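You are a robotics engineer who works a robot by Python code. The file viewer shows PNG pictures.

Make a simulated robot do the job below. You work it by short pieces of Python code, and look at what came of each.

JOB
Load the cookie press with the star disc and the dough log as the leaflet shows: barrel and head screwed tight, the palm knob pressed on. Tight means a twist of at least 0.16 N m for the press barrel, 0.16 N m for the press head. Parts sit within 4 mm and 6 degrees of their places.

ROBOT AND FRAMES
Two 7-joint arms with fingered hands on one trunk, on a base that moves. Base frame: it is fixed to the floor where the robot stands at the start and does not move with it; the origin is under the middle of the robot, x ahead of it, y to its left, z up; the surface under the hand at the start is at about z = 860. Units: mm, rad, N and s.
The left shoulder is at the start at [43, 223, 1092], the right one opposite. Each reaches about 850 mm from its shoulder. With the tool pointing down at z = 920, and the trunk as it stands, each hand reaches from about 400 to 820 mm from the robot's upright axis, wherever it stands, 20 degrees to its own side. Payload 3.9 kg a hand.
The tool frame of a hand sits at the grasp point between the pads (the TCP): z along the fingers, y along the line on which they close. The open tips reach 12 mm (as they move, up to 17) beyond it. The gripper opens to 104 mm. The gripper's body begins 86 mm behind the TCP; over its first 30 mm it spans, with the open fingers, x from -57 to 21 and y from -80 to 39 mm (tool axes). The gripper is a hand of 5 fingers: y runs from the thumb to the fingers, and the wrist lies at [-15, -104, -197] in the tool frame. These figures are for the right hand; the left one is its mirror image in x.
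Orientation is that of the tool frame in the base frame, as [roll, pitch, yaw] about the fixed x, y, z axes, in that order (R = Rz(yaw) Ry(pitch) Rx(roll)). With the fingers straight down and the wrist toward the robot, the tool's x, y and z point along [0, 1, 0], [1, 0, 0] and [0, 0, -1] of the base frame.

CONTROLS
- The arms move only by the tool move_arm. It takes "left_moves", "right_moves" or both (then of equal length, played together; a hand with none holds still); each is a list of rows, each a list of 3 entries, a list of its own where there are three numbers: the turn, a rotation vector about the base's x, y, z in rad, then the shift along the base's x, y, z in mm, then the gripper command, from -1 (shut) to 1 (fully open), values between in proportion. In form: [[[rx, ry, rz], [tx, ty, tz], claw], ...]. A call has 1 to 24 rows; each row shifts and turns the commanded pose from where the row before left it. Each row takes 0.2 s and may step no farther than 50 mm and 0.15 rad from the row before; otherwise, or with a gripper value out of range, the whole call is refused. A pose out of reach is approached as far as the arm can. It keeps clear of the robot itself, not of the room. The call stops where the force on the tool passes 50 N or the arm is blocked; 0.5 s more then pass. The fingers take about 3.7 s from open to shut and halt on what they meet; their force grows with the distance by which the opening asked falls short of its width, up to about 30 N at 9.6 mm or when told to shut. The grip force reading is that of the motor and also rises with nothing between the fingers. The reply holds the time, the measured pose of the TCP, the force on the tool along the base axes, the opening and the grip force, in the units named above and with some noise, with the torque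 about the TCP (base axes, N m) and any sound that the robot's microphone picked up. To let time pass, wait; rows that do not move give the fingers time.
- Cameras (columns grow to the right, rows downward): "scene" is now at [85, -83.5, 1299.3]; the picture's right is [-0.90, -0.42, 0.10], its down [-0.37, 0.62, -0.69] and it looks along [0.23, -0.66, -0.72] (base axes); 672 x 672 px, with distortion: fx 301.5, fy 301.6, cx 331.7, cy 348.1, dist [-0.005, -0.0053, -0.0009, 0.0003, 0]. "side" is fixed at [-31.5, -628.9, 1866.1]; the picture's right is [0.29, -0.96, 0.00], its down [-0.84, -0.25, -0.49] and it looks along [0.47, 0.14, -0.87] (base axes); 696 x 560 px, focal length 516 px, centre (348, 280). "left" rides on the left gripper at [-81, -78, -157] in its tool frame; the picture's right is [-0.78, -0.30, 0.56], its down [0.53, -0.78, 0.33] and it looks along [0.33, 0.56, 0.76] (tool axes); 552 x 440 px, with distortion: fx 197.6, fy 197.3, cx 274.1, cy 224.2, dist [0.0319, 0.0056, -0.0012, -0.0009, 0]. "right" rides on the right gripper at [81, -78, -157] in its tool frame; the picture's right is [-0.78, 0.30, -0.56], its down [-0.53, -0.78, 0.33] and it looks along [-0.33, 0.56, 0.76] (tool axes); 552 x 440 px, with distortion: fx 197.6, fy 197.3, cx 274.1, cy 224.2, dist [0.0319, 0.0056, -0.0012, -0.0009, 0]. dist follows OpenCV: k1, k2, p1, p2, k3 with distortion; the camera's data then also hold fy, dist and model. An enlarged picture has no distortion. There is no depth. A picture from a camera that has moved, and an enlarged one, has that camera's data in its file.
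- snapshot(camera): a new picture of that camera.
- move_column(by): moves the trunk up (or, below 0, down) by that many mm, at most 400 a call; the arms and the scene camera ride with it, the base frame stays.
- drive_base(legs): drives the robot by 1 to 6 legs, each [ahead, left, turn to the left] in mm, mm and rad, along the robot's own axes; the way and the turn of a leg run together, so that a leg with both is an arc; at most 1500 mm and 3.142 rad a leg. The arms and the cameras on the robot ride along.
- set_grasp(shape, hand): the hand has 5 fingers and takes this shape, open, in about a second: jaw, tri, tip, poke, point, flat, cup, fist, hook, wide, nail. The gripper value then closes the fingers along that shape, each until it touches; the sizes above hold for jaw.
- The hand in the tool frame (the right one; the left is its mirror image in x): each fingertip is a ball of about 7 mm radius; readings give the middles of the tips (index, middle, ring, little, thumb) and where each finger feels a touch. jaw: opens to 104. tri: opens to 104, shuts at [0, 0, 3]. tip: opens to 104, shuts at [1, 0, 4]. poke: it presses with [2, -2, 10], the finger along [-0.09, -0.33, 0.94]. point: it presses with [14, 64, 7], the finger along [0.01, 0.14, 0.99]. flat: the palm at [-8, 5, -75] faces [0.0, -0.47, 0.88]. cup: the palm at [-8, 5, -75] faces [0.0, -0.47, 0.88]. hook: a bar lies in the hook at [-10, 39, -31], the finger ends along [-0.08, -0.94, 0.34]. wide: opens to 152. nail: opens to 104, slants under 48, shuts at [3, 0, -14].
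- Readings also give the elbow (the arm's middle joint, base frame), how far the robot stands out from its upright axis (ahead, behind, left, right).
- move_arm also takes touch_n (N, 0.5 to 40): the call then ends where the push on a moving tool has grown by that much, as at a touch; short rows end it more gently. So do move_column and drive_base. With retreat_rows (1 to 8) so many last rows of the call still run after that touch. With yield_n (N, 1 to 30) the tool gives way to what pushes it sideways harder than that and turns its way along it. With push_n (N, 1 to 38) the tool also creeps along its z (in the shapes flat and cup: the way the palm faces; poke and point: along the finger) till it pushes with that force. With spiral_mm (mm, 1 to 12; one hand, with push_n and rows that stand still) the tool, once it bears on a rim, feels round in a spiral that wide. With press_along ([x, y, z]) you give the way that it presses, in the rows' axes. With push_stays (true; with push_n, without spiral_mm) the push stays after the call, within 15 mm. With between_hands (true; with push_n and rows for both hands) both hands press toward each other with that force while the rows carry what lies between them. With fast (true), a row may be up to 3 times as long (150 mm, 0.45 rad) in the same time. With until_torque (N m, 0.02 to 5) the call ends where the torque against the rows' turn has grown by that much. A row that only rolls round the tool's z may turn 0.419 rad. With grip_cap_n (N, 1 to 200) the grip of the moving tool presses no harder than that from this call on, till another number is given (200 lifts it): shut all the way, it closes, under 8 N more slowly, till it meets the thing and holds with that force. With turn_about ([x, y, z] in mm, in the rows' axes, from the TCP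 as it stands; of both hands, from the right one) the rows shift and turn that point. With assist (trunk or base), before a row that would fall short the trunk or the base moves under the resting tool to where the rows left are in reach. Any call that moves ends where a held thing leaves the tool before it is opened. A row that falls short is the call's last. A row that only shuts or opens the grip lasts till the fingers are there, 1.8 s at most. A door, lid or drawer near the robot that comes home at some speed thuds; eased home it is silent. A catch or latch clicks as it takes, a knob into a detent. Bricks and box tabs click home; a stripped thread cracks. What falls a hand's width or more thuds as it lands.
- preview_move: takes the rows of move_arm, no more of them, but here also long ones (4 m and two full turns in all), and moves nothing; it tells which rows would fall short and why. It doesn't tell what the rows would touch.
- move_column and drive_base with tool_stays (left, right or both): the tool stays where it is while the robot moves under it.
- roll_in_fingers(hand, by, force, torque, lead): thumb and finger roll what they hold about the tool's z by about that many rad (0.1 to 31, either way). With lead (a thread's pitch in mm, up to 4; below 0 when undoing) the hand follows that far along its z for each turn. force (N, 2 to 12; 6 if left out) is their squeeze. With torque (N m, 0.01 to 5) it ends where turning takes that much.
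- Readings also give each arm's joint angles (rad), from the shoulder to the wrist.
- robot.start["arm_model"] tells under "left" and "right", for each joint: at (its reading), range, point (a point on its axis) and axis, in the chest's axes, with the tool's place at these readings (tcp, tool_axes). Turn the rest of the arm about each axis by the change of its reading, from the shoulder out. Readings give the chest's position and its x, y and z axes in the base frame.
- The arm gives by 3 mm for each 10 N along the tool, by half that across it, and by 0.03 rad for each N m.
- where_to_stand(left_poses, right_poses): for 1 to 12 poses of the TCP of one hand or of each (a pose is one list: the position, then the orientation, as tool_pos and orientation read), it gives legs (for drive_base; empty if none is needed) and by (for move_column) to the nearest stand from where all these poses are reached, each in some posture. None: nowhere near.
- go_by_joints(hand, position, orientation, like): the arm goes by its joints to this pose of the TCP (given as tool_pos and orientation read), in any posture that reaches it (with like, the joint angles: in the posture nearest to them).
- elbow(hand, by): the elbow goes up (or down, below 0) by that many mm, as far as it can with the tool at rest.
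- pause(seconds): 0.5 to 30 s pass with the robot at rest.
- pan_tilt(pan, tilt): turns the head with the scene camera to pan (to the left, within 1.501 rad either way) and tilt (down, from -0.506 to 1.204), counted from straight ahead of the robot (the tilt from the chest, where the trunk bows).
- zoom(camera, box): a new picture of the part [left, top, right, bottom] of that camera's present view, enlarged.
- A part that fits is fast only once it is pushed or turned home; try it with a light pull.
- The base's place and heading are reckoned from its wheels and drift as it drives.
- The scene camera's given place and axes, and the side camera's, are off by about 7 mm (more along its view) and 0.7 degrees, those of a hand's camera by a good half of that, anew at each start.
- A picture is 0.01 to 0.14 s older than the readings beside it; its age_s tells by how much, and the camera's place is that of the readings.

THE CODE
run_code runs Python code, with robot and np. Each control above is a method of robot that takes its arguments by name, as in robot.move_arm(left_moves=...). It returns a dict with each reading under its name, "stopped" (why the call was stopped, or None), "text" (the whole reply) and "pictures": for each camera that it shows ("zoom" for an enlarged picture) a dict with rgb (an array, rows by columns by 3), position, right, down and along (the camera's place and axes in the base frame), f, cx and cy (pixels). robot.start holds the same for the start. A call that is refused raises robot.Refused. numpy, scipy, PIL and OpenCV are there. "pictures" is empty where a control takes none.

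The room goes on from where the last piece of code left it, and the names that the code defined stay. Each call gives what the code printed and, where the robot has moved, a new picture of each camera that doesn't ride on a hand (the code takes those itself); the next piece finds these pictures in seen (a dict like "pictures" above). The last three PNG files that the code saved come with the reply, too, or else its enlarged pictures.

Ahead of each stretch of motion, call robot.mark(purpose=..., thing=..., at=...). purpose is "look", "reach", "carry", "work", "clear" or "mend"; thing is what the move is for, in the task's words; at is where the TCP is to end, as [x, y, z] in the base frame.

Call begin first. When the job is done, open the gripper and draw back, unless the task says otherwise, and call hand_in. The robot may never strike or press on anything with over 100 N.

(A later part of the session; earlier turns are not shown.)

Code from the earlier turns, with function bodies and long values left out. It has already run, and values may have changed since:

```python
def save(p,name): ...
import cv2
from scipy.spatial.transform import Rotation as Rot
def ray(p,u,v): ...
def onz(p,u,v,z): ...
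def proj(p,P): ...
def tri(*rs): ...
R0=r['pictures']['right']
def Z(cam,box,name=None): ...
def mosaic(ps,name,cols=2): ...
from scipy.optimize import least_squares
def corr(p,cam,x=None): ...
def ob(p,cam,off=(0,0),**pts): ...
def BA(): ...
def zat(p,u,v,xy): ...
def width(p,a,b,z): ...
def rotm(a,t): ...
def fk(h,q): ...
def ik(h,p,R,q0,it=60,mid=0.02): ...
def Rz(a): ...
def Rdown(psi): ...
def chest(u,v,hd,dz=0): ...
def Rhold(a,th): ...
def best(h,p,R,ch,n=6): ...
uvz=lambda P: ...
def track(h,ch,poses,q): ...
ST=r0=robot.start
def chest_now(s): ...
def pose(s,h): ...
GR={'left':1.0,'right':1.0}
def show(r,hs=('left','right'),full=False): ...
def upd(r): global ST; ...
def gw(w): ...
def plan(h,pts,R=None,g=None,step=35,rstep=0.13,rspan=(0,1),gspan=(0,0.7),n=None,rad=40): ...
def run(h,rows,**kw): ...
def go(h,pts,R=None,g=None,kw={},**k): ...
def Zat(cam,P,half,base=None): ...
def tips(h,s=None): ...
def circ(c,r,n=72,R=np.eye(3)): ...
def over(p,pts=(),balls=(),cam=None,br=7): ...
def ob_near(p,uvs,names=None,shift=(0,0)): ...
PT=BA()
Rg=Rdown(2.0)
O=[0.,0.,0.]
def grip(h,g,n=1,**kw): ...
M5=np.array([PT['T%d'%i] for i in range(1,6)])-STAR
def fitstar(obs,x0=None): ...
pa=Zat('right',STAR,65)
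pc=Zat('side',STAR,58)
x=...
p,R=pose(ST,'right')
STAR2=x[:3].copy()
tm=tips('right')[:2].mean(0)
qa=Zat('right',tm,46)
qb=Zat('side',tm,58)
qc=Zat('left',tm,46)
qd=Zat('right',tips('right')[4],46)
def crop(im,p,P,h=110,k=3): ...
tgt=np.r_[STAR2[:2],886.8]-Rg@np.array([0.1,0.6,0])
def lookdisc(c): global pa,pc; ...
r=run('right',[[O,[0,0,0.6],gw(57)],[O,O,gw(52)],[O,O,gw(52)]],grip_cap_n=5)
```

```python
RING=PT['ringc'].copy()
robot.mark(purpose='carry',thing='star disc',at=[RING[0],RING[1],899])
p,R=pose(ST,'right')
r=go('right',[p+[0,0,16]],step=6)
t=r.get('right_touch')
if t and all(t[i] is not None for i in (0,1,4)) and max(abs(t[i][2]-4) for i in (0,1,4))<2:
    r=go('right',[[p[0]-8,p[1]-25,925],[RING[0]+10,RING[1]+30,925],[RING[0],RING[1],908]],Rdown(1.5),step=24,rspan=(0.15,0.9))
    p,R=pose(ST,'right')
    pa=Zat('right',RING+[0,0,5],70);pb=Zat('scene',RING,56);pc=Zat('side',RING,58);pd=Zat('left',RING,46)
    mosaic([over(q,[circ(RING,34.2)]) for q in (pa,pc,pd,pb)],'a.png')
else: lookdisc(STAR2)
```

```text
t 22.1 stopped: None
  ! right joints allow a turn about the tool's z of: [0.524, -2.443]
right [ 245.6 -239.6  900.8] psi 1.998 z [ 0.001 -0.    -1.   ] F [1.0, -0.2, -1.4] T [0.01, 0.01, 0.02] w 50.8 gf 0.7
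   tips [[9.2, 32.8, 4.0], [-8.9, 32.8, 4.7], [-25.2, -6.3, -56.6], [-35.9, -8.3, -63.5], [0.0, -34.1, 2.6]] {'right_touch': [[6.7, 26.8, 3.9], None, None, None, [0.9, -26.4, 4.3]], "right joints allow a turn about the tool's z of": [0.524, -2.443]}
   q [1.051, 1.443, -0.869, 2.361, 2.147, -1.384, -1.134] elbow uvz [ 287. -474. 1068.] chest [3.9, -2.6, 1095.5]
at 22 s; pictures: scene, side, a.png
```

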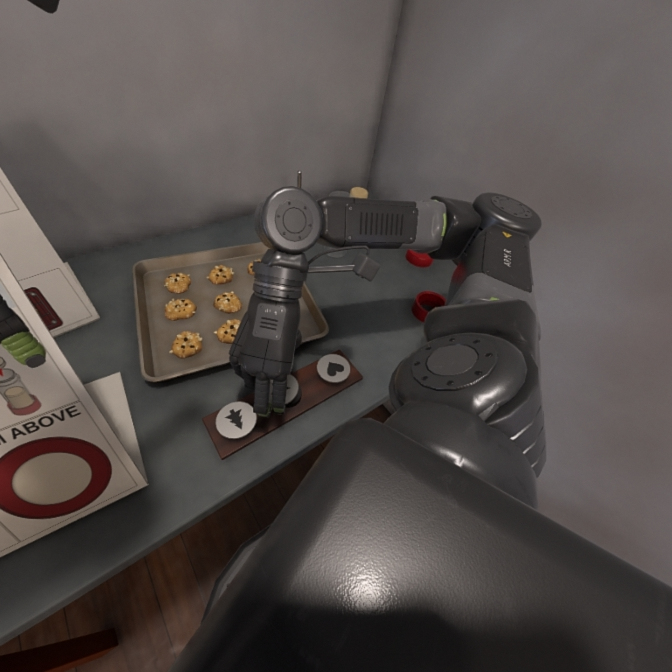

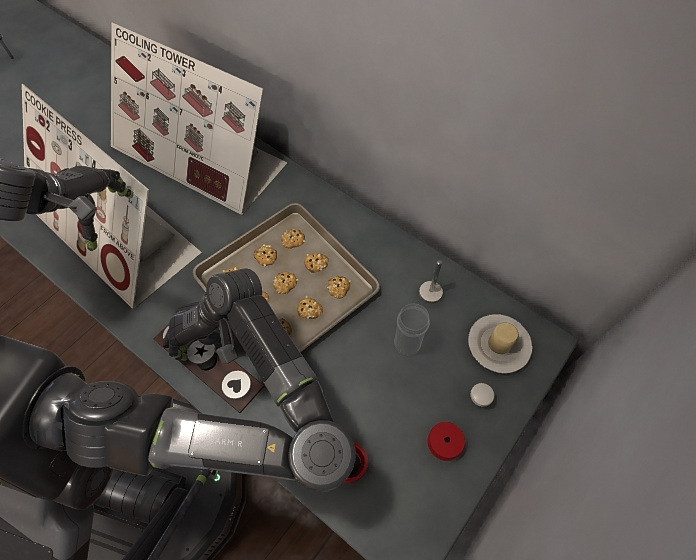

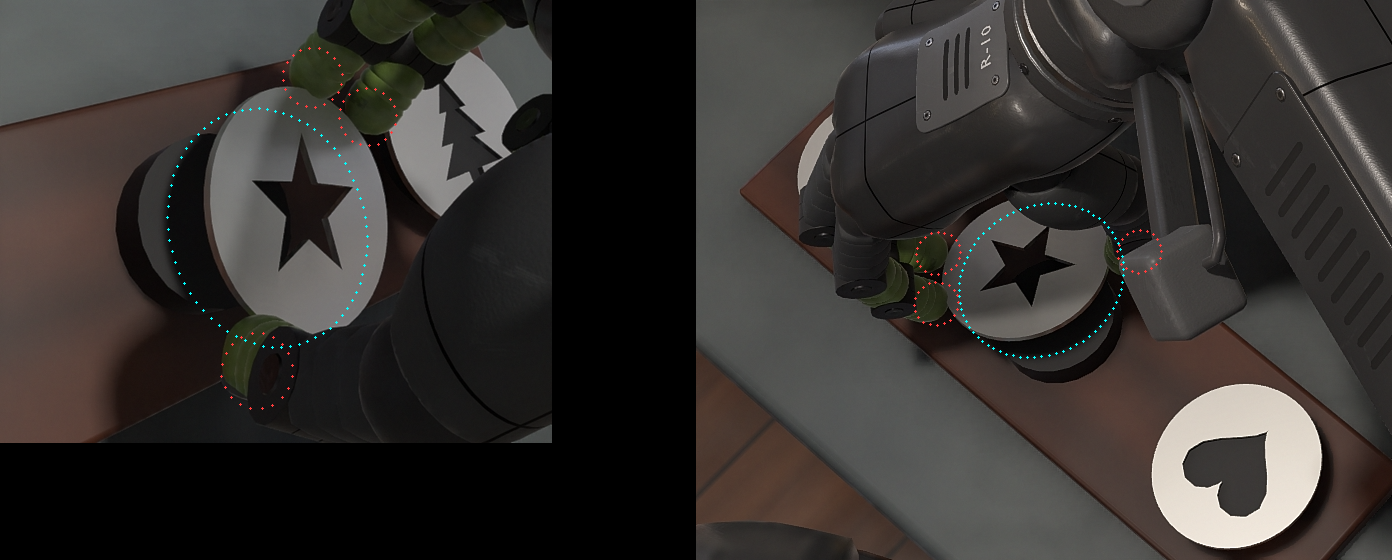

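```python
robot.mark(purpose='mend',thing='star disc',at=[245,-239.6,885.6])
r=run('right',[[O,[0,0,-d],GR['right']] for d in (4,5,4,2,1.2)]);show(r,['right'])
lookdisc(STAR2)
```

```text
t 23.3 stopped: None
  ! right joints allow a turn about the tool's z of: [0.524, -2.443]
right [ 244.8 -238.1  886.2] psi 1.998 z [ 0.001 -0.    -1.   ] F [0.2, -0.7, 0.0] T [0.01, 0.0, 0.0] w 50.8 gf 0.4
   tips [[9.2, 32.8, 4.0], [-9.4, 33.1, 4.2], [-25.2, -6.3, -56.6], [-35.9, -8.3, -63.5], [0.0, -34.1, 2.6]] {'right_touch': [[7.2, 27.2, 3.9], None, None, None, [-0.4, -25.7, 4.2]], "right joints allow a turn about the tool's z of": [0.524, -2.443]}
at 23 s; pictures: scene, side, a.png
```

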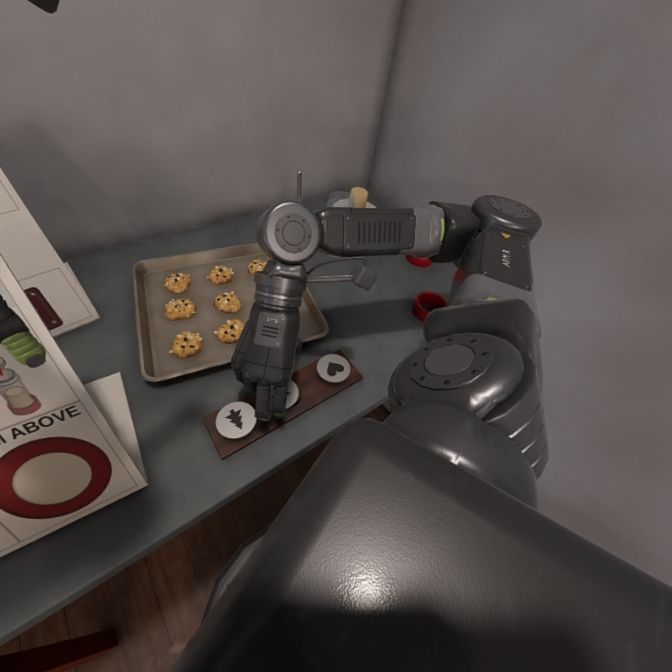

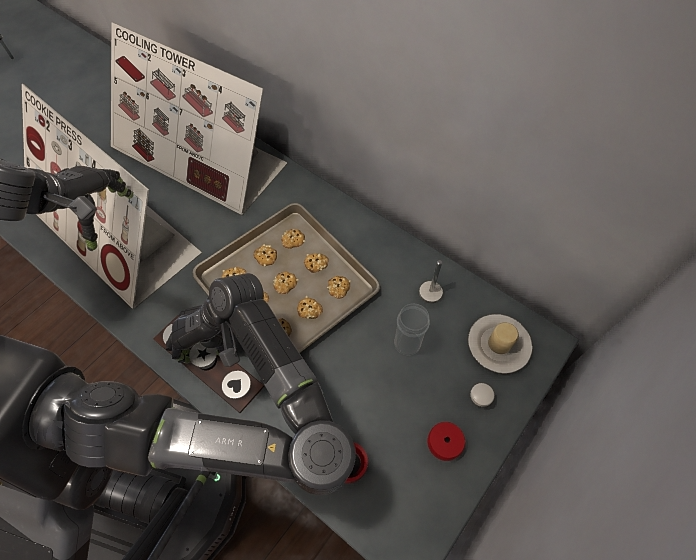

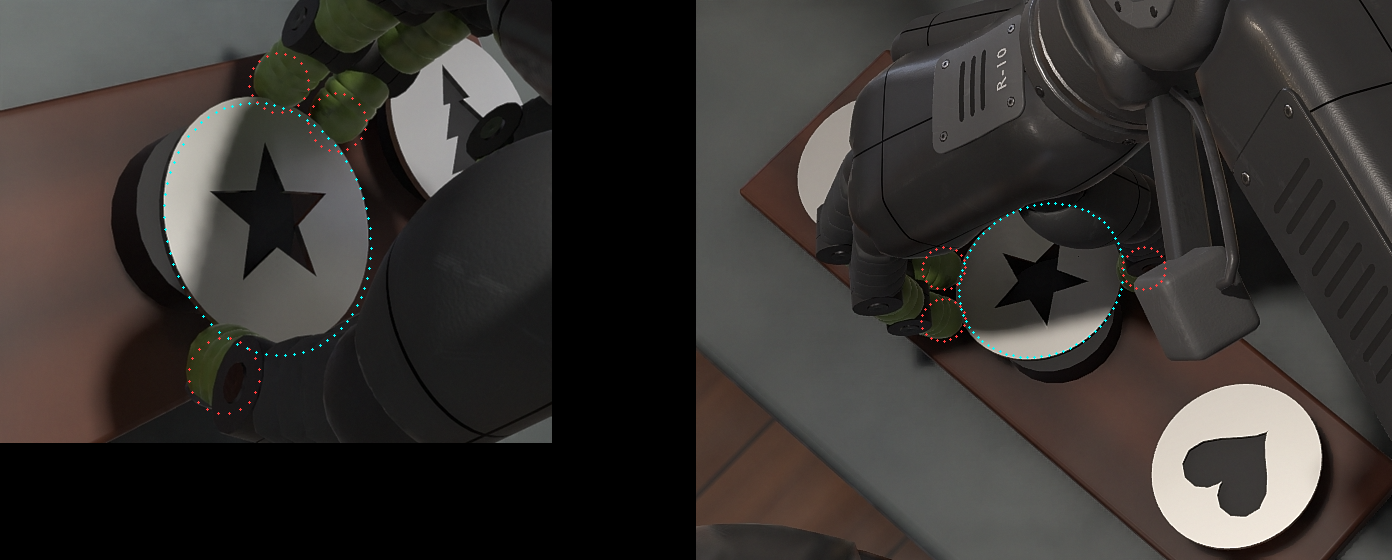

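```python
r=run('right',[[O,O,gw(48)],[O,O,gw(48)]],grip_cap_n=4);show(r,['right'])
lookdisc(STAR2)
p,R=pose(ST,'right');print(R.T@(pa['position']-p), R.T@np.stack([pa['right'],pa['down'],pa['along']],1))
p,R=pose(robot.start,'right');print(R.T@(R0['position']-p), R.T@np.stack([R0['right'],R0['down'],R0['along']],1))
```

```text
t 24.1 stopped: None
  ! right joints allow a turn about the tool's z of: [0.524, -2.443]
right [ 244.8 -238.1  886.3] psi 1.998 z [ 0.001 -0.    -1.   ] F [0.1, 0.1, -0.4] T [0.0, -0.01, -0.02] w 50.4 gf 4.2
   tips [[9.4, 32.1, 3.8], [-9.1, 33.0, 3.5], [-25.5, -5.7, -61.6], [-37.8, -7.3, -65.9], [0.1, -31.8, 3.0]] {'right_mean force': [0.09, -0.48, 0.05], 'right_touch': [[7.1, 27.0, 4.3], [-7.0, 26.7, 3.6], None, None, [0.2, -25.4, 3.9]], "right joints allow a turn about the tool's z of": [0.524, -2.443]}
[  80.917  -77.436 -155.035] [[-0.775 -0.536 -0.336]
 [ 0.296 -0.776  0.557]
 [-0.559  0.332  0.76 ]]
[  80.228  -77.631 -156.166] [[-0.777 -0.533 -0.334]
 [ 0.295 -0.777  0.556]
 [-0.556  0.333  0.761]]
at 24 s; pictures: scene, side, a.png
```

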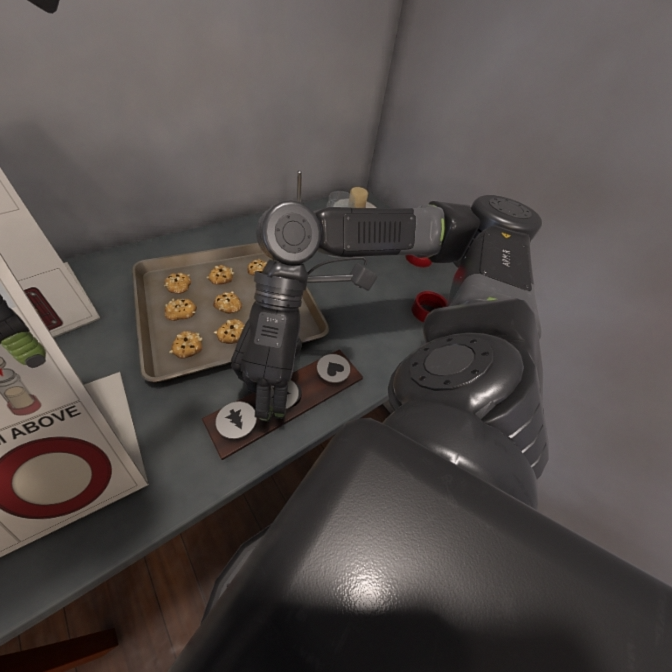

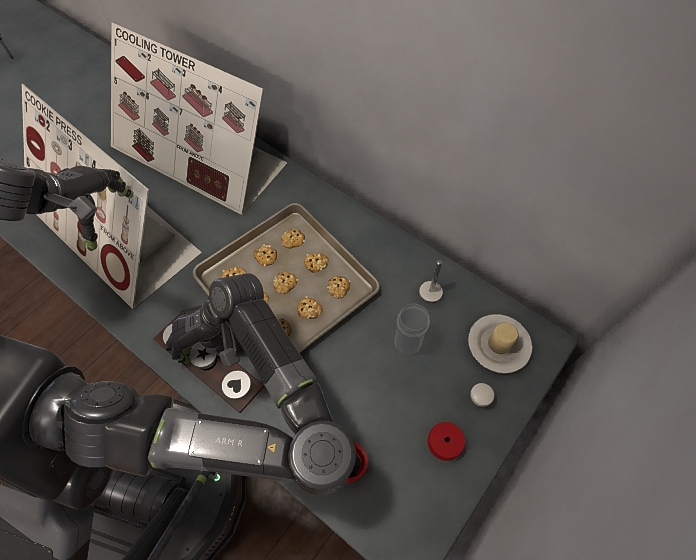

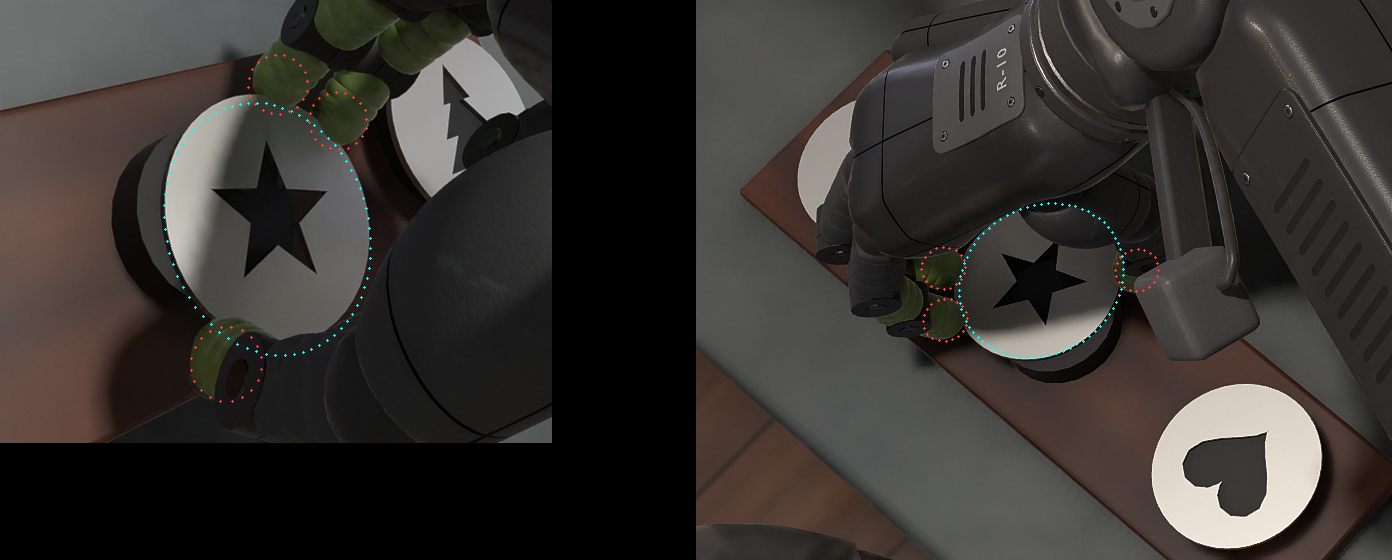

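```python
CAMOFF={'right':np.array([80.7,-77.9,-156.6]),'left':np.array([-80.7,-77.9,-156.6])}
CAMROT={'right':Rot.from_matrix(np.array([[-0.776,-0.534,-0.335],[0.296,-0.777,0.556],[-0.557,0.333,0.761]])).as_matrix()}
CAMROT['left']=np.diag([-1,1,1])@CAMROT['right']@np.diag([-1,1,1])
def campose(p,h):
    R=Rot.from_matrix(np.stack([p['right'],p['down'],p['along']],1)).as_matrix()@CAMROT[h].T
    return np.array(p['position'])-R@CAMOFF[h],R
def tcp(h): return campose(robot.snapshot(camera=h)['pictures'][h],h)
print(tcp('right'),tcp('left'))
robot.mark(purpose='carry',thing='star disc',at=[RING[0],RING[1],899])
p,R=pose(ST,'right')
r=go('right',[p+[0,0,14]],step=6)
t=r.get('right_touch')
if t and all(t[i] is not None for i in (0,1,4)) and max(abs(t[i][2]-4) for i in (0,1,4))<2:
    r=go('right',[[p[0]-8,p[1]-25,925],[RING[0]+10,RING[1]+30,925],[RING[0],RING[1],908]],Rdown(1.5),step=24,rspan=(0.15,0.9))
    p,R=pose(ST,'right')
    pa=Zat('right',RING+[0,0,5],70);pb=Zat('scene',RING,56);pc=Zat('side',RING,58);pd=Zat('left',RING,46)
    mosaic([over(q,[circ(RING,34.2)]) for q in (pa,pc,pd,pb)],'a.png');print(tcp('right'))
else: lookdisc(STAR2)
```

```text
(array([ 244.588, -237.493,  884.965]), array([[-0.91 , -0.416,  0.003],
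       [-0.416,  0.91 ,  0.001],
       [-0.003,  0.   , -1.   ]])) (array([ 364.7  ,  -67.594, 1117.405]), array([[ 0.001,  1.   ,  0.   ],
       [ 1.   , -0.001,  0.001],
       [ 0.001,  0.   , -1.   ]]))
t 25.1 stopped: stopped in row 3 (right hand): the held thing left the tool; the commanded pose is now the measured one
  ! right joints allow a turn about the tool's z of: [0.524, -2.443]
  ! stopped in row 3 (right hand): the held thing left the tool; the commanded pose is now the measured one
right [ 245.6 -237.7  899. ] psi 1.998 z [ 0.003  0.001 -1.   ] F [0.5, 0.7, 1.3] T [-0.02, 0.0, 0.0] w 45.9 gf 0.1
   tips [[8.8, 30.8, 4.0], [-8.5, 31.3, 3.5], [-25.2, -7.9, -58.0], [-35.9, -10.0, -63.6], [-0.3, -31.2, 3.0]] {"right joints allow a turn about the tool's z of": [0.524, -2.443]}
   q [1.042, 1.443, -0.867, 2.36, 2.14, -1.382, -1.14] elbow uvz [ 286. -476. 1067.] chest [3.9, -2.5, 1095.5]
at 25 s; pictures: scene, side, a.png
```

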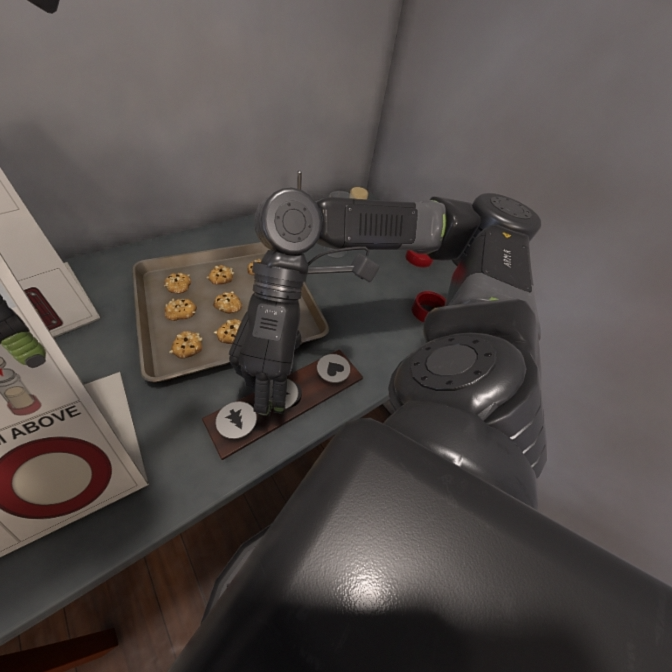

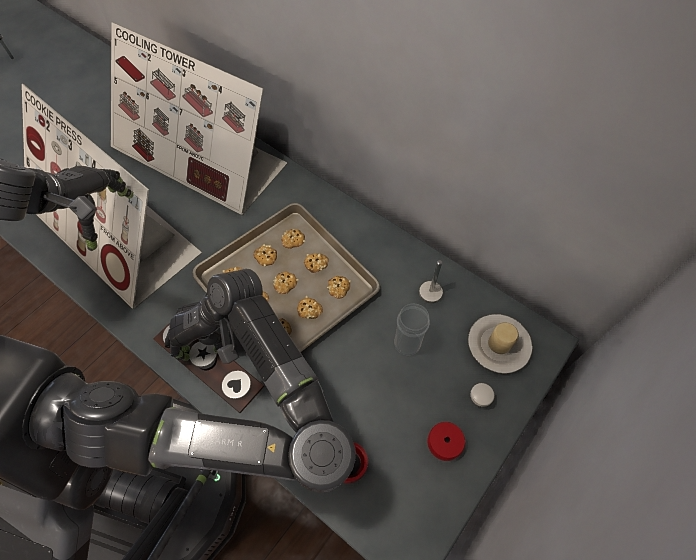

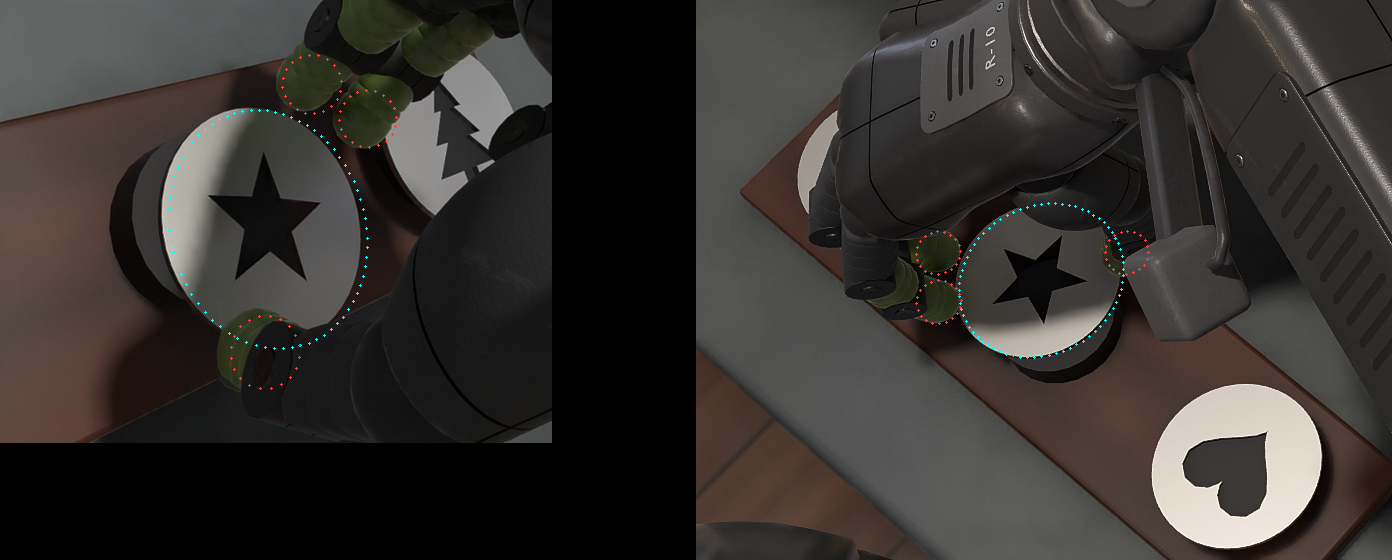

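```python
robot.mark(purpose='mend',thing='star disc',at=[246,-237.5,883.9])
p,R=pose(ST,'right')
Rt=R@Rot.from_rotvec([-0.038,0,0]).as_matrix(); print('y axis z',Rt[2,1])
rv=Rot.from_matrix(Rt@R.T).as_rotvec()
r=run('right',[[O,O,gw(62)],[list(rv/2),[0.6,0.2,-5],gw(62)],[list(rv/2),[0.5,0.15,-7],gw(62)],[O,[0,0,-3.8],gw(62)],[O,O,gw(56)],[O,O,gw(49.5)],[O,O,gw(49.5)]],grip_cap_n=2);show(r,['right'])
lookdisc(STAR2);print(tcp('right'))
```

```text
y axis z 0.037398454650618584
t 28.6 stopped: None
  ! right joints allow a turn about the tool's z of: [0.524, -2.443]
right [ 246.2 -238.2  883. ] psi 1.999 z [-0.011  0.039 -0.999] F [-0.3, 0.2, -0.2] T [-0.02, -0.02, 0.03] w 50.2 gf 2.3
   tips [[8.8, 31.8, 3.9], [-9.5, 31.7, 3.6], [-25.2, -5.8, -58.9], [-36.9, -7.1, -64.5], [0.0, -34.7, 3.4]] {'right_mean force': [0.27, 0.0, 0.2], 'right_touch': [[6.7, 26.9, 4.1], [-6.7, 25.9, 4.1], None, None, [0.6, -26.8, 3.1]], "right joints allow a turn about the tool's z of": [0.524, -2.443]}
(array([ 245.846, -239.009,  883.511]), array([[-0.909, -0.416, -0.014],
       [-0.416,  0.909,  0.036],
       [-0.003,  0.038, -0.999]]))
at 29 s; pictures: scene, side, a.png
```

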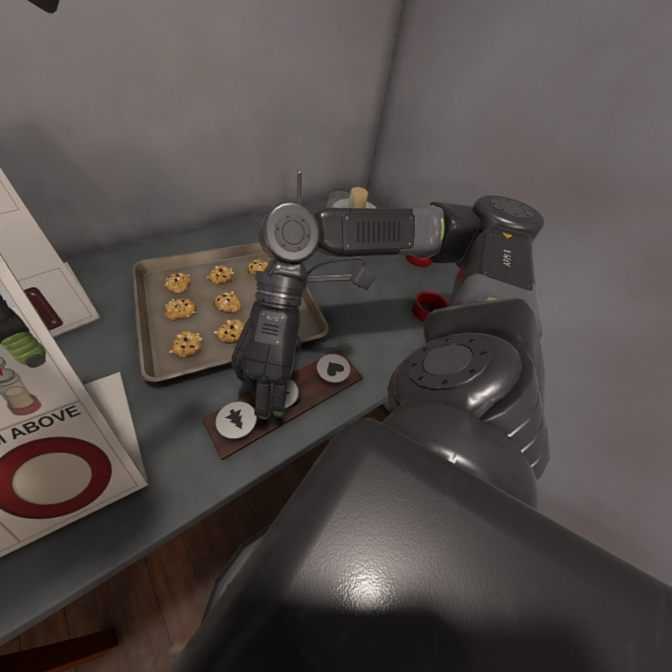

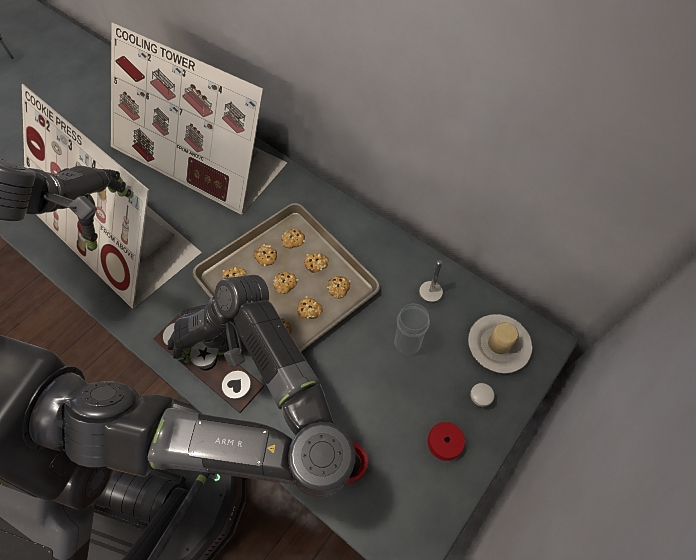

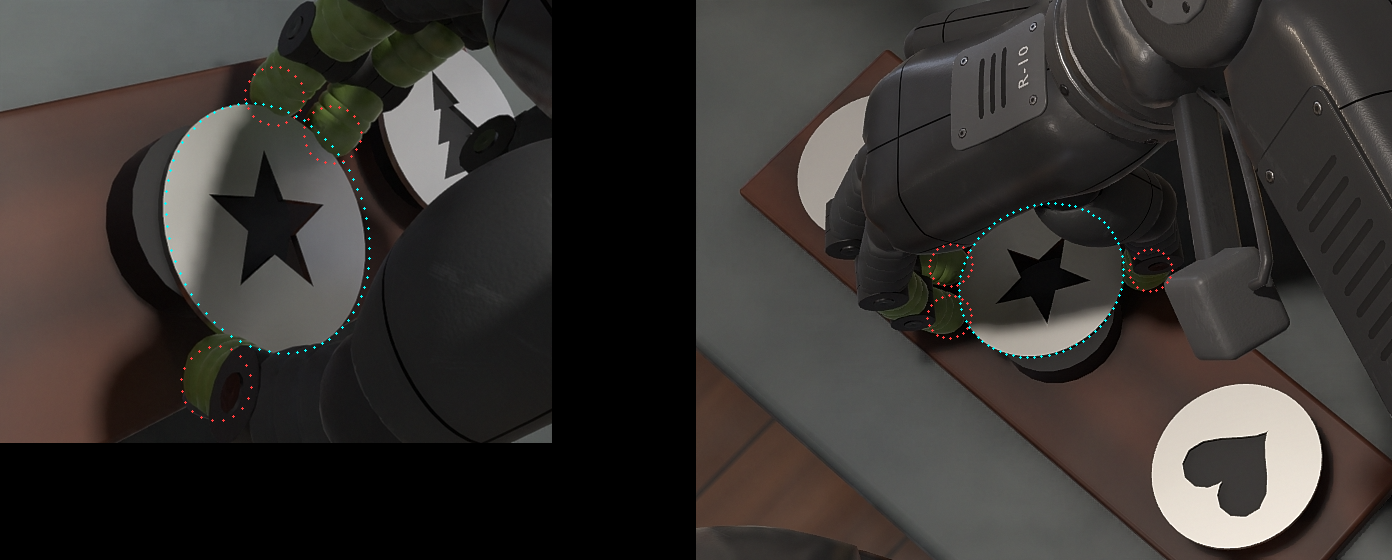

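```python
robot.mark(purpose='carry',thing='star disc',at=[RING[0],RING[1],899])
BOXR=[215,195,345,299]
h0=Z('right',BOXR)
r=run('right',[[O,[0,0,d],GR['right']] for d in (2,4,5,3)]);show(r,['right'])
h1=Z('right',BOXR);mosaic([h0,h1],'a.png')
```

```text
t 30.0 stopped: None
  ! right joints allow a turn about the tool's z of: [0.524, -2.443]
right [ 247.  -238.2  898.1] psi 1.999 z [-0.011  0.039 -0.999] F [-0.1, 0.3, -1.0] T [-0.01, 0.0, -0.01] w 50.7 gf 2.1
   tips [[8.8, 31.8, 3.9], [-9.5, 31.7, 3.6], [-25.2, -5.8, -58.9], [-36.9, -7.1, -64.5], [0.0, -34.7, 3.4]] {'right_touch': [[6.5, 26.6, 4.3], [-7.1, 25.7, 2.5], None, None, [0.4, -27.7, 2.9]], "right joints allow a turn about the tool's z of": [0.524, -2.443]}
at 30 s; pictures: scene, side, a.png
```

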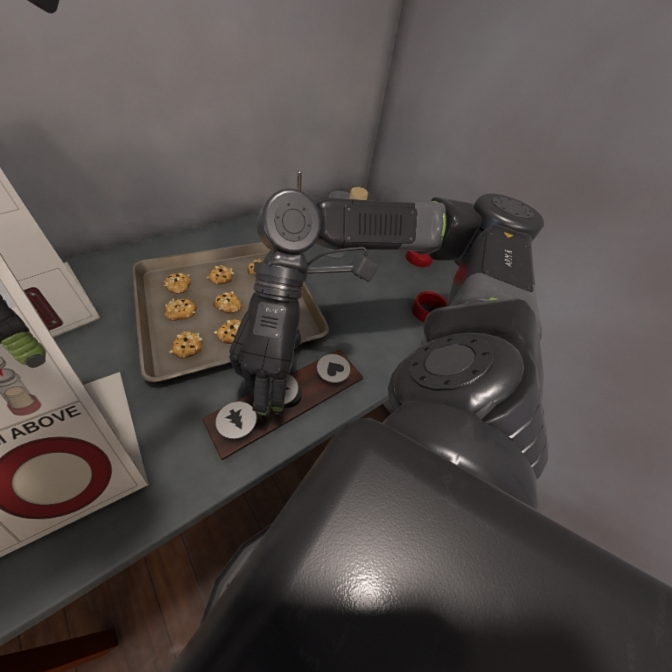

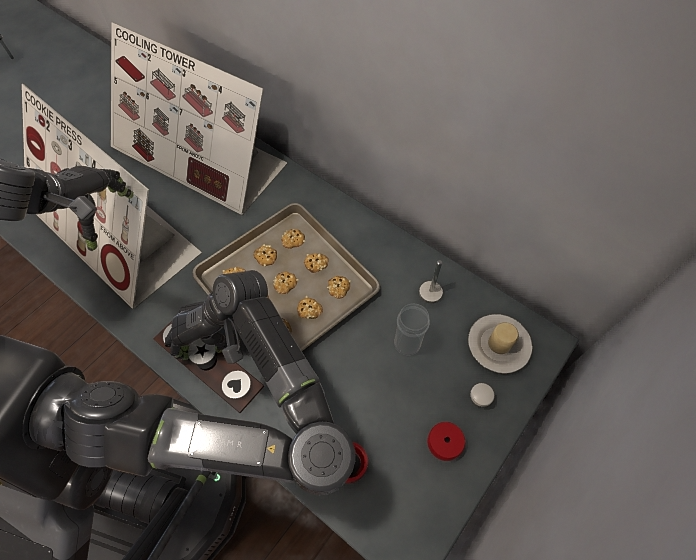

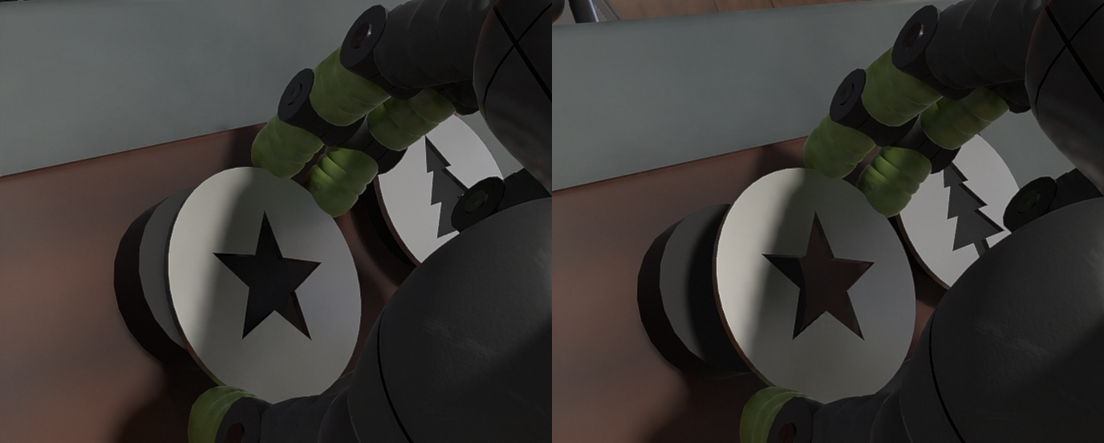

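```python
p,R=pose(ST,'right');R2=Rz(-0.5)@R
r=go('right',[[p[0]-10,p[1]-30,916],[RING[0]+10,RING[1]+30,916],[RING[0],RING[1]+0.7,905]],R2,step=36,rspan=(0.1,0.9))
h2=Z('right',BOXR);h2['cam']='right'
pb=Zat('scene',RING,56);pc=Zat('side',RING,58);pd=Zat('left',RING,46);pa=Zat('right',RING+[0,0,5],62)
mosaic([over(q,[circ(RING,34.0)]) for q in (pa,pc,h2,pb)],'a.png');print(tcp('right'))
```

```text
t 33.2 stopped: None
  ! right joints allow a turn about the tool's z of: [1.396, -1.222]
right [ 130.6 -578.5  903. ] psi 1.496 z [ 0.012  0.037 -0.999] F [0.4, -0.7, -0.5] T [0.0, 0.0, -0.02] w 50.7 gf 2.3
   tips [[8.8, 31.8, 3.9], [-9.5, 31.7, 3.6], [-25.2, -5.8, -58.9], [-36.9, -7.1, -64.5], [0.0, -34.7, 3.4]] {'right_touch': [[7.0, 26.3, 4.0], [-7.5, 26.0, 3.5], None, None, [-0.1, -26.9, 2.9]], "right joints allow a turn about the tool's z of": [1.396, -1.222]}
   q [1.089, 2.155, -1.388, 1.573, 2.48, -1.627, -2.183] elbow uvz [  99. -505. 1187.] chest [3.2, -3.1, 1096.8]
(array([ 130.278, -579.11 ,  903.095]), array([[-0.997,  0.074,  0.01 ],
       [ 0.074,  0.997,  0.035],
       [-0.007,  0.036, -0.999]]))
at 33 s; pictures: scene, side, a.png
```

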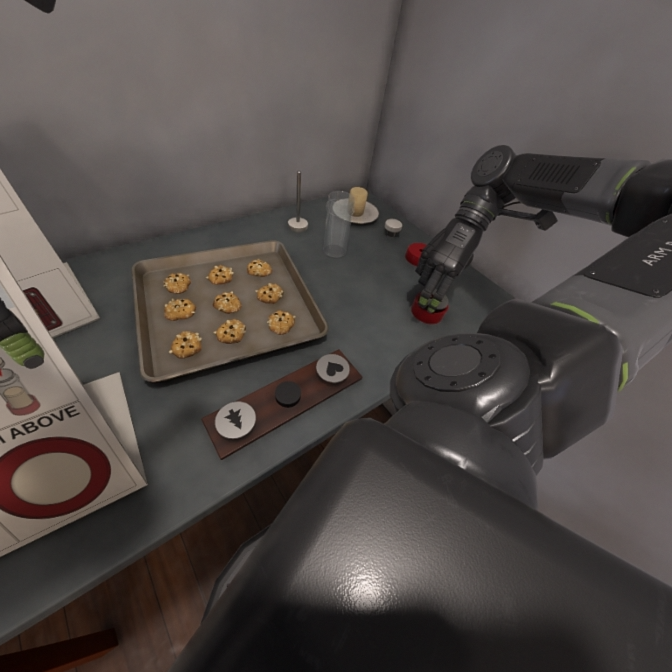

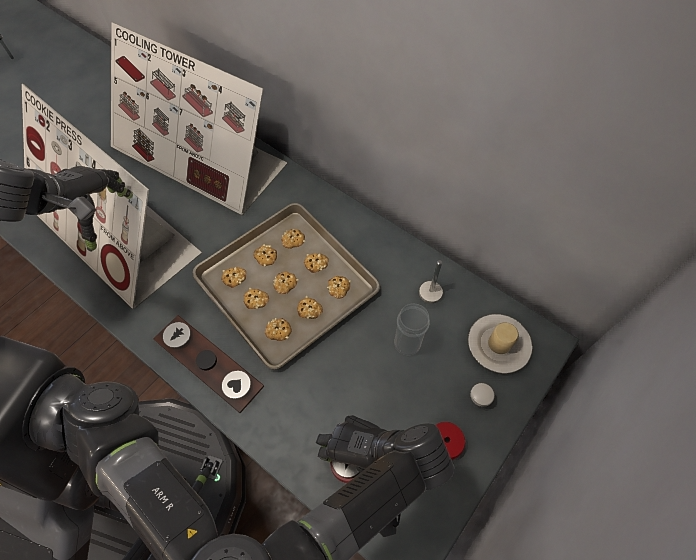

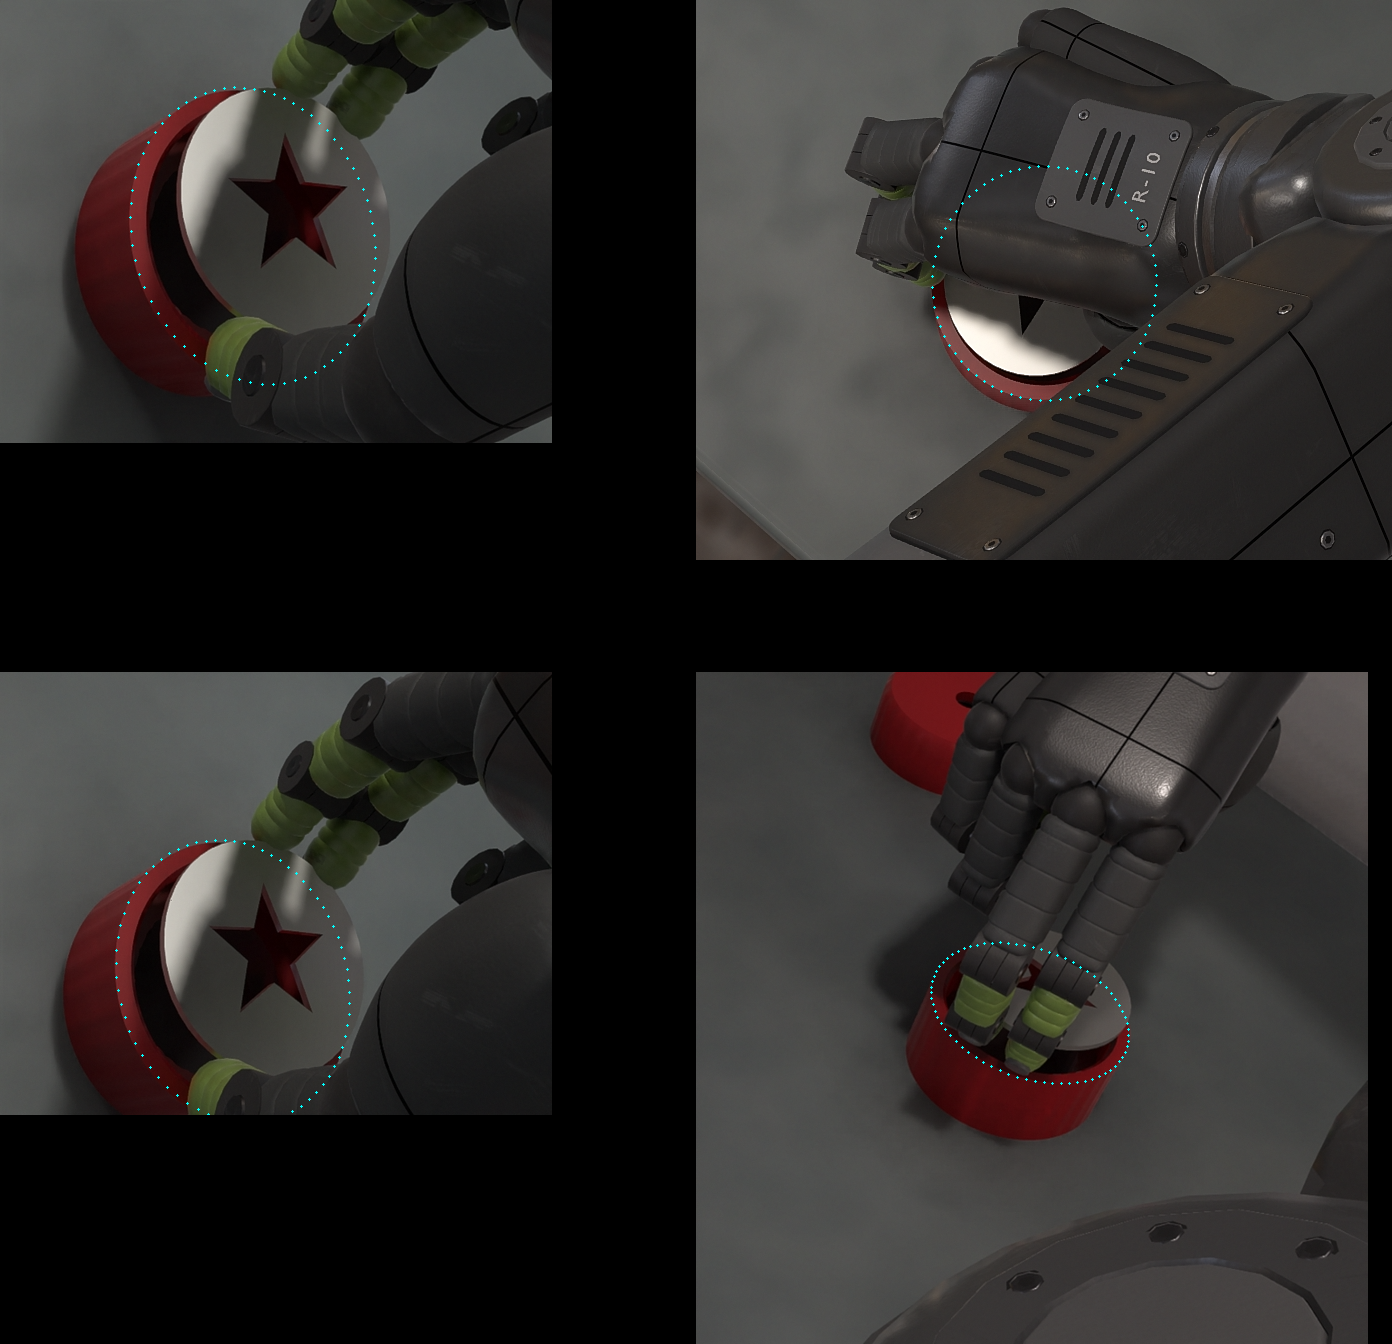

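```python
from scipy.ndimage import map_coordinates,gaussian_filter
def edges(p,P,w=5,keep=None,thr=3,closed=True,sign=0):
    q=corr(p,p['cam']);uv=proj(q,P);im=gaussian_filter(p['rgb'].astype(float),(0.8,0.8,0))
    t=(np.roll(uv,-1,0)-np.roll(uv,1,0)) if closed else np.gradient(uv,axis=0);t/=np.linalg.norm(t,axis=1)[:,None];n=np.stack([t[:,1],-t[:,0]],1)
    if closed and ((uv-uv.mean(0))*n).sum()<0:n=-n
    s=np.arange(-w,w+.01,.25);out=[];H,W=im.shape[:2]
    for a,b,tt in zip(uv,n,t):
        if not(w+2<a[0]<W-w-2 and w+2<a[1]<H-w-2) or (keep and not keep(*a)):continue
        prof=np.mean([np.stack([map_coordinates(im[...,c],[a[1]+s*b[1]+k*tt[1],a[0]+s*b[0]+k*tt[0]],order=1) for c in range(3)],1) for k in(-2,-1,0,1,2)],0)
        gr=np.gradient(gaussian_filter(prof,(2,0)),.25,axis=0);g=np.linalg.norm(gr,axis=1) if sign==0 else sign*gr.sum(1);j=g.argmax()
        if g[j]>thr and 1<j<len(s)-2: out.append(a+s[j]*b)
    return np.array(out).reshape(-1,2)
def cdist_(p,P,E):
    uv=proj(corr(p,p['cam']),P);t=np.roll(uv,-1,0)-np.roll(uv,1,0);t/=np.linalg.norm(t,axis=1)[:,None]
    j=np.linalg.norm(E[:,None]-uv[None],axis=2).argmin(1);d=E-uv[j];return d[:,0]*t[j,1]-d[:,1]*t[j,0]
def cmodel(x,n=240): return circ(x[:3],x[5],n,Rot.from_rotvec([x[3],x[4],0]).as_matrix())
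def fitc(views,x0,free=(0,1,2),ws=(6,3,2),sign=0,thr=3):
    x=np.array(x0,float);free=list(free)
    for w in ws:
        Es=[edges(p,cmodel(x,120),w,k,sign=sign,thr=thr) for p,k in views]
        def f(y):
            z=x.copy();z[free]=y;return np.concatenate([cdist_(p,cmodel(z),E) for (p,_),E in zip(views,Es) if len(E)])
        s=least_squares(f,x[free],loss='cauchy',f_scale=0.7,x_scale='jac');x[free]=s.x
    print('fit',x,'n',[len(E) for E in Es],'med',np.median(np.abs(s.fun)).round(2));return x
x=fitstar([(pa,4,(285,133)),(pa,3,(229,180)),(pa,2,(262,269)),(pa,1,(337,269)),(pa,5,(347,187)),(pc,4,(1022-696,336))][:5],np.r_[130,-578,901,0,0,-0.8]);print(x)
vd=[(pa,lambda u,v:v<310 and not(u>385)),(pc,lambda u,v:v>300 and u<395),(pb,lambda u,v:u>400 and v>290)]
D1=fitc(vd[:1],np.r_[x[:3],0,0,27.4],(0,1,2,3,4),ws=(10,5,2))
D=fitc(vd,D1,(0,1,2,3,4,5),ws=(8,4,2))
mosaic([over(q,[cmodel(D,72),circ(RING,28.7),circ(RING-[0,0,28],34.2)]) for q in (pa,pc,pd,pb)],'a.png')
```

```text
res [-0.7  0.5  0.6 -0.6 -0.2  0.6 -0.2 -0.2  0.5 -0.2]
[ 129.86  -578.461  902.837    0.003   -0.048   -0.826]
fit [ 126.488 -582.332  908.944   -0.027    0.001   27.4  ] n [71] med 0.33
fit [ 128.108 -580.97   906.344   -0.029   -0.001   27.889] n [71, 32, 4] med 0.39
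at 33 s; pictures: a.png
```

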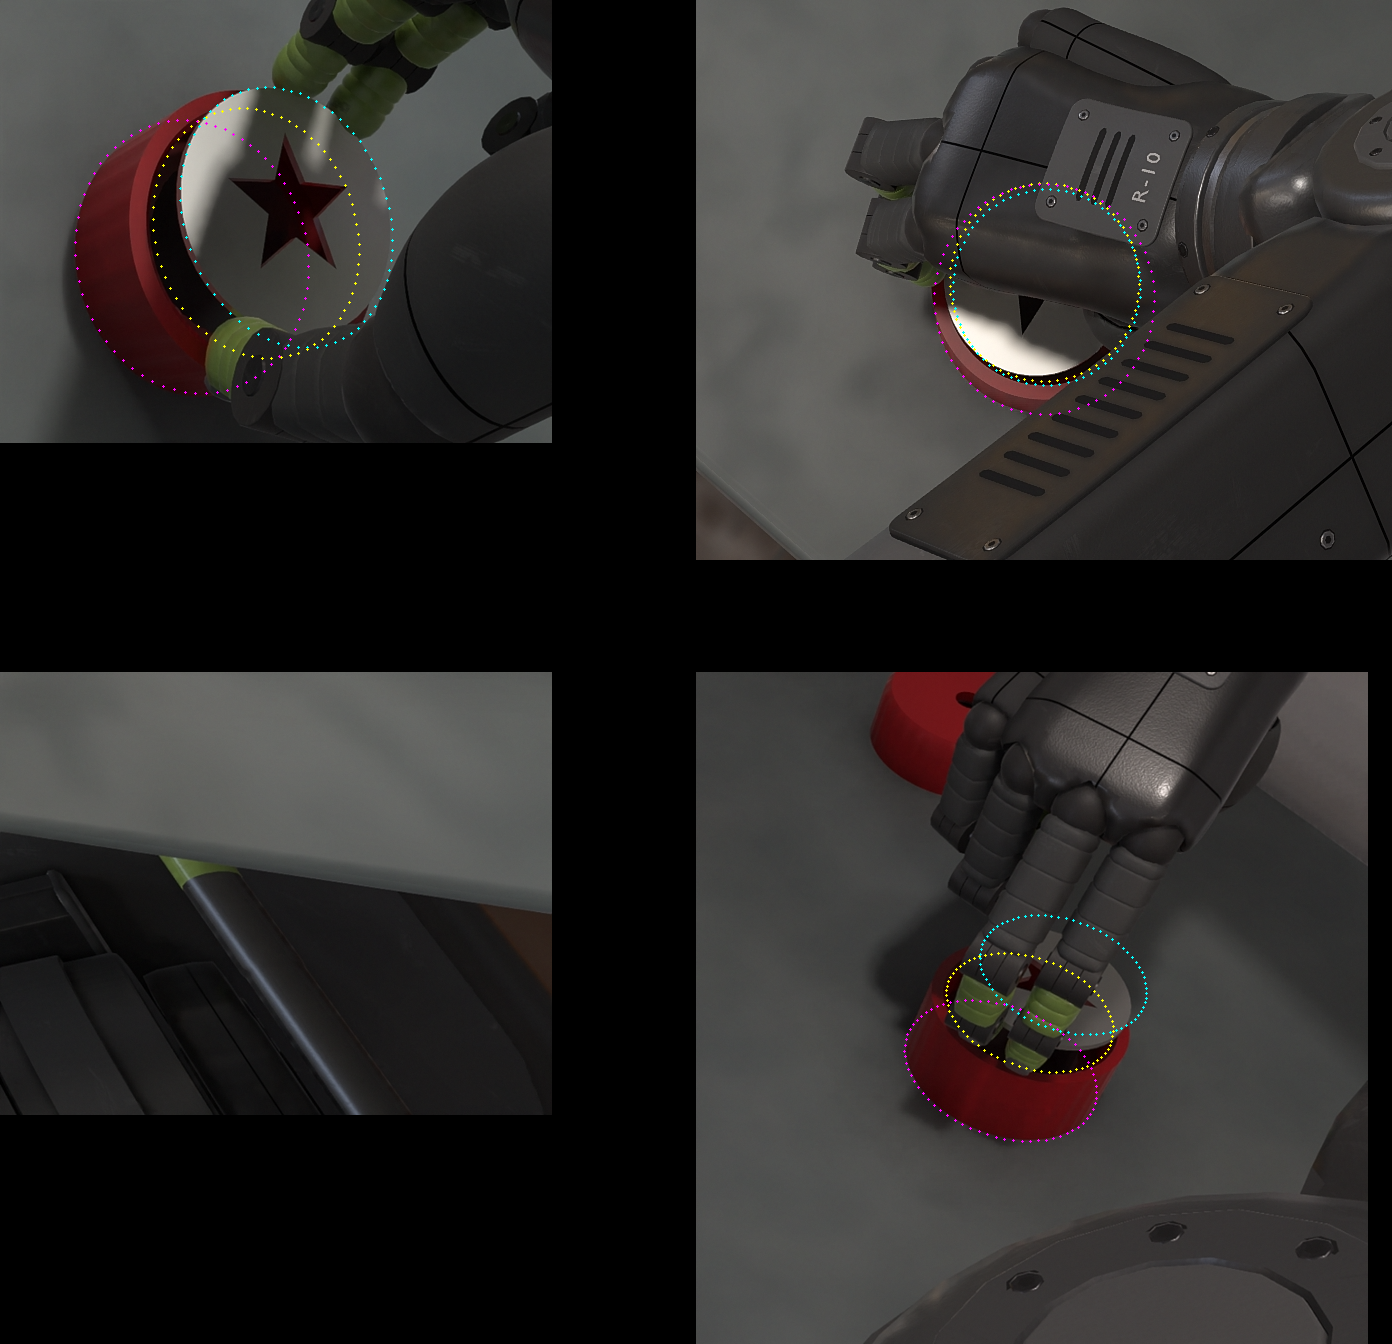

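```python
stips=[(pa,4,(285,133)),(pa,3,(229,180)),(pa,2,(262,269)),(pa,1,(337,269)),(pa,5,(347,187)),(pc,3,(326,336))]
Es=[(pb,np.array([(435,336),(392,376),(359,260),(420,302)],float)),(pc,np.array([(340,376),(252,295),(280,350),(400,352)],float)),(pa,np.array([(181,185),(255,89),(391,232),(205,270)],float))]
def f(x):
    Rm=Rot.from_rotvec(x[3:6]).as_matrix();P=M5@Rm.T*x[7]+x[:3]
    return np.concatenate([proj(corr(p,p['cam']),P[i-1])[0]-uv for p,i,uv in stips]+[cdist_(p,circ(x[:3],x[6],240,Rm),E) for p,E in Es])
s=least_squares(f,np.r_[x,27.4,1]);print(s.x,s.fun.round(1));Dx=s.x;Rm=Rot.from_rotvec(Dx[3:6]).as_matrix();print(Rm[:,2])
RB=fitc([(pa,lambda u,v:u<170 and v>200),(pb,lambda u,v:v>400 and not(u>385)),(pc,lambda u,v:v>330 and u<330)],np.r_[RING-[0,0,28],0,0,34.2],(0,1,2,5),ws=(4,2))
mosaic([over(q,[circ(Dx[:3],Dx[6],72,Rm),cmodel(RB,72)]) for q in (pa,pc,pb)],'a.png')
```

```text
[ 130.544 -577.675  901.548   -0.016   -0.053   -0.834   27.729    1.019] [-1.3 -0.3 -0.1 -2.2 -0.5 -0.2  0.  -0.1  0.3 -0.3  2.2 -1.7 -2.5 -1.   0.7  1.  -0.8  0.9  0.3  1.2 -0.3 -0.2 -0.4  1. ]
[-0.041  0.035  0.999]
fit [ 132.299 -579.63   860.244    0.       0.      34.26 ] n [31, 41, 21] med 0.2
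at 33 s; pictures: a.png
```

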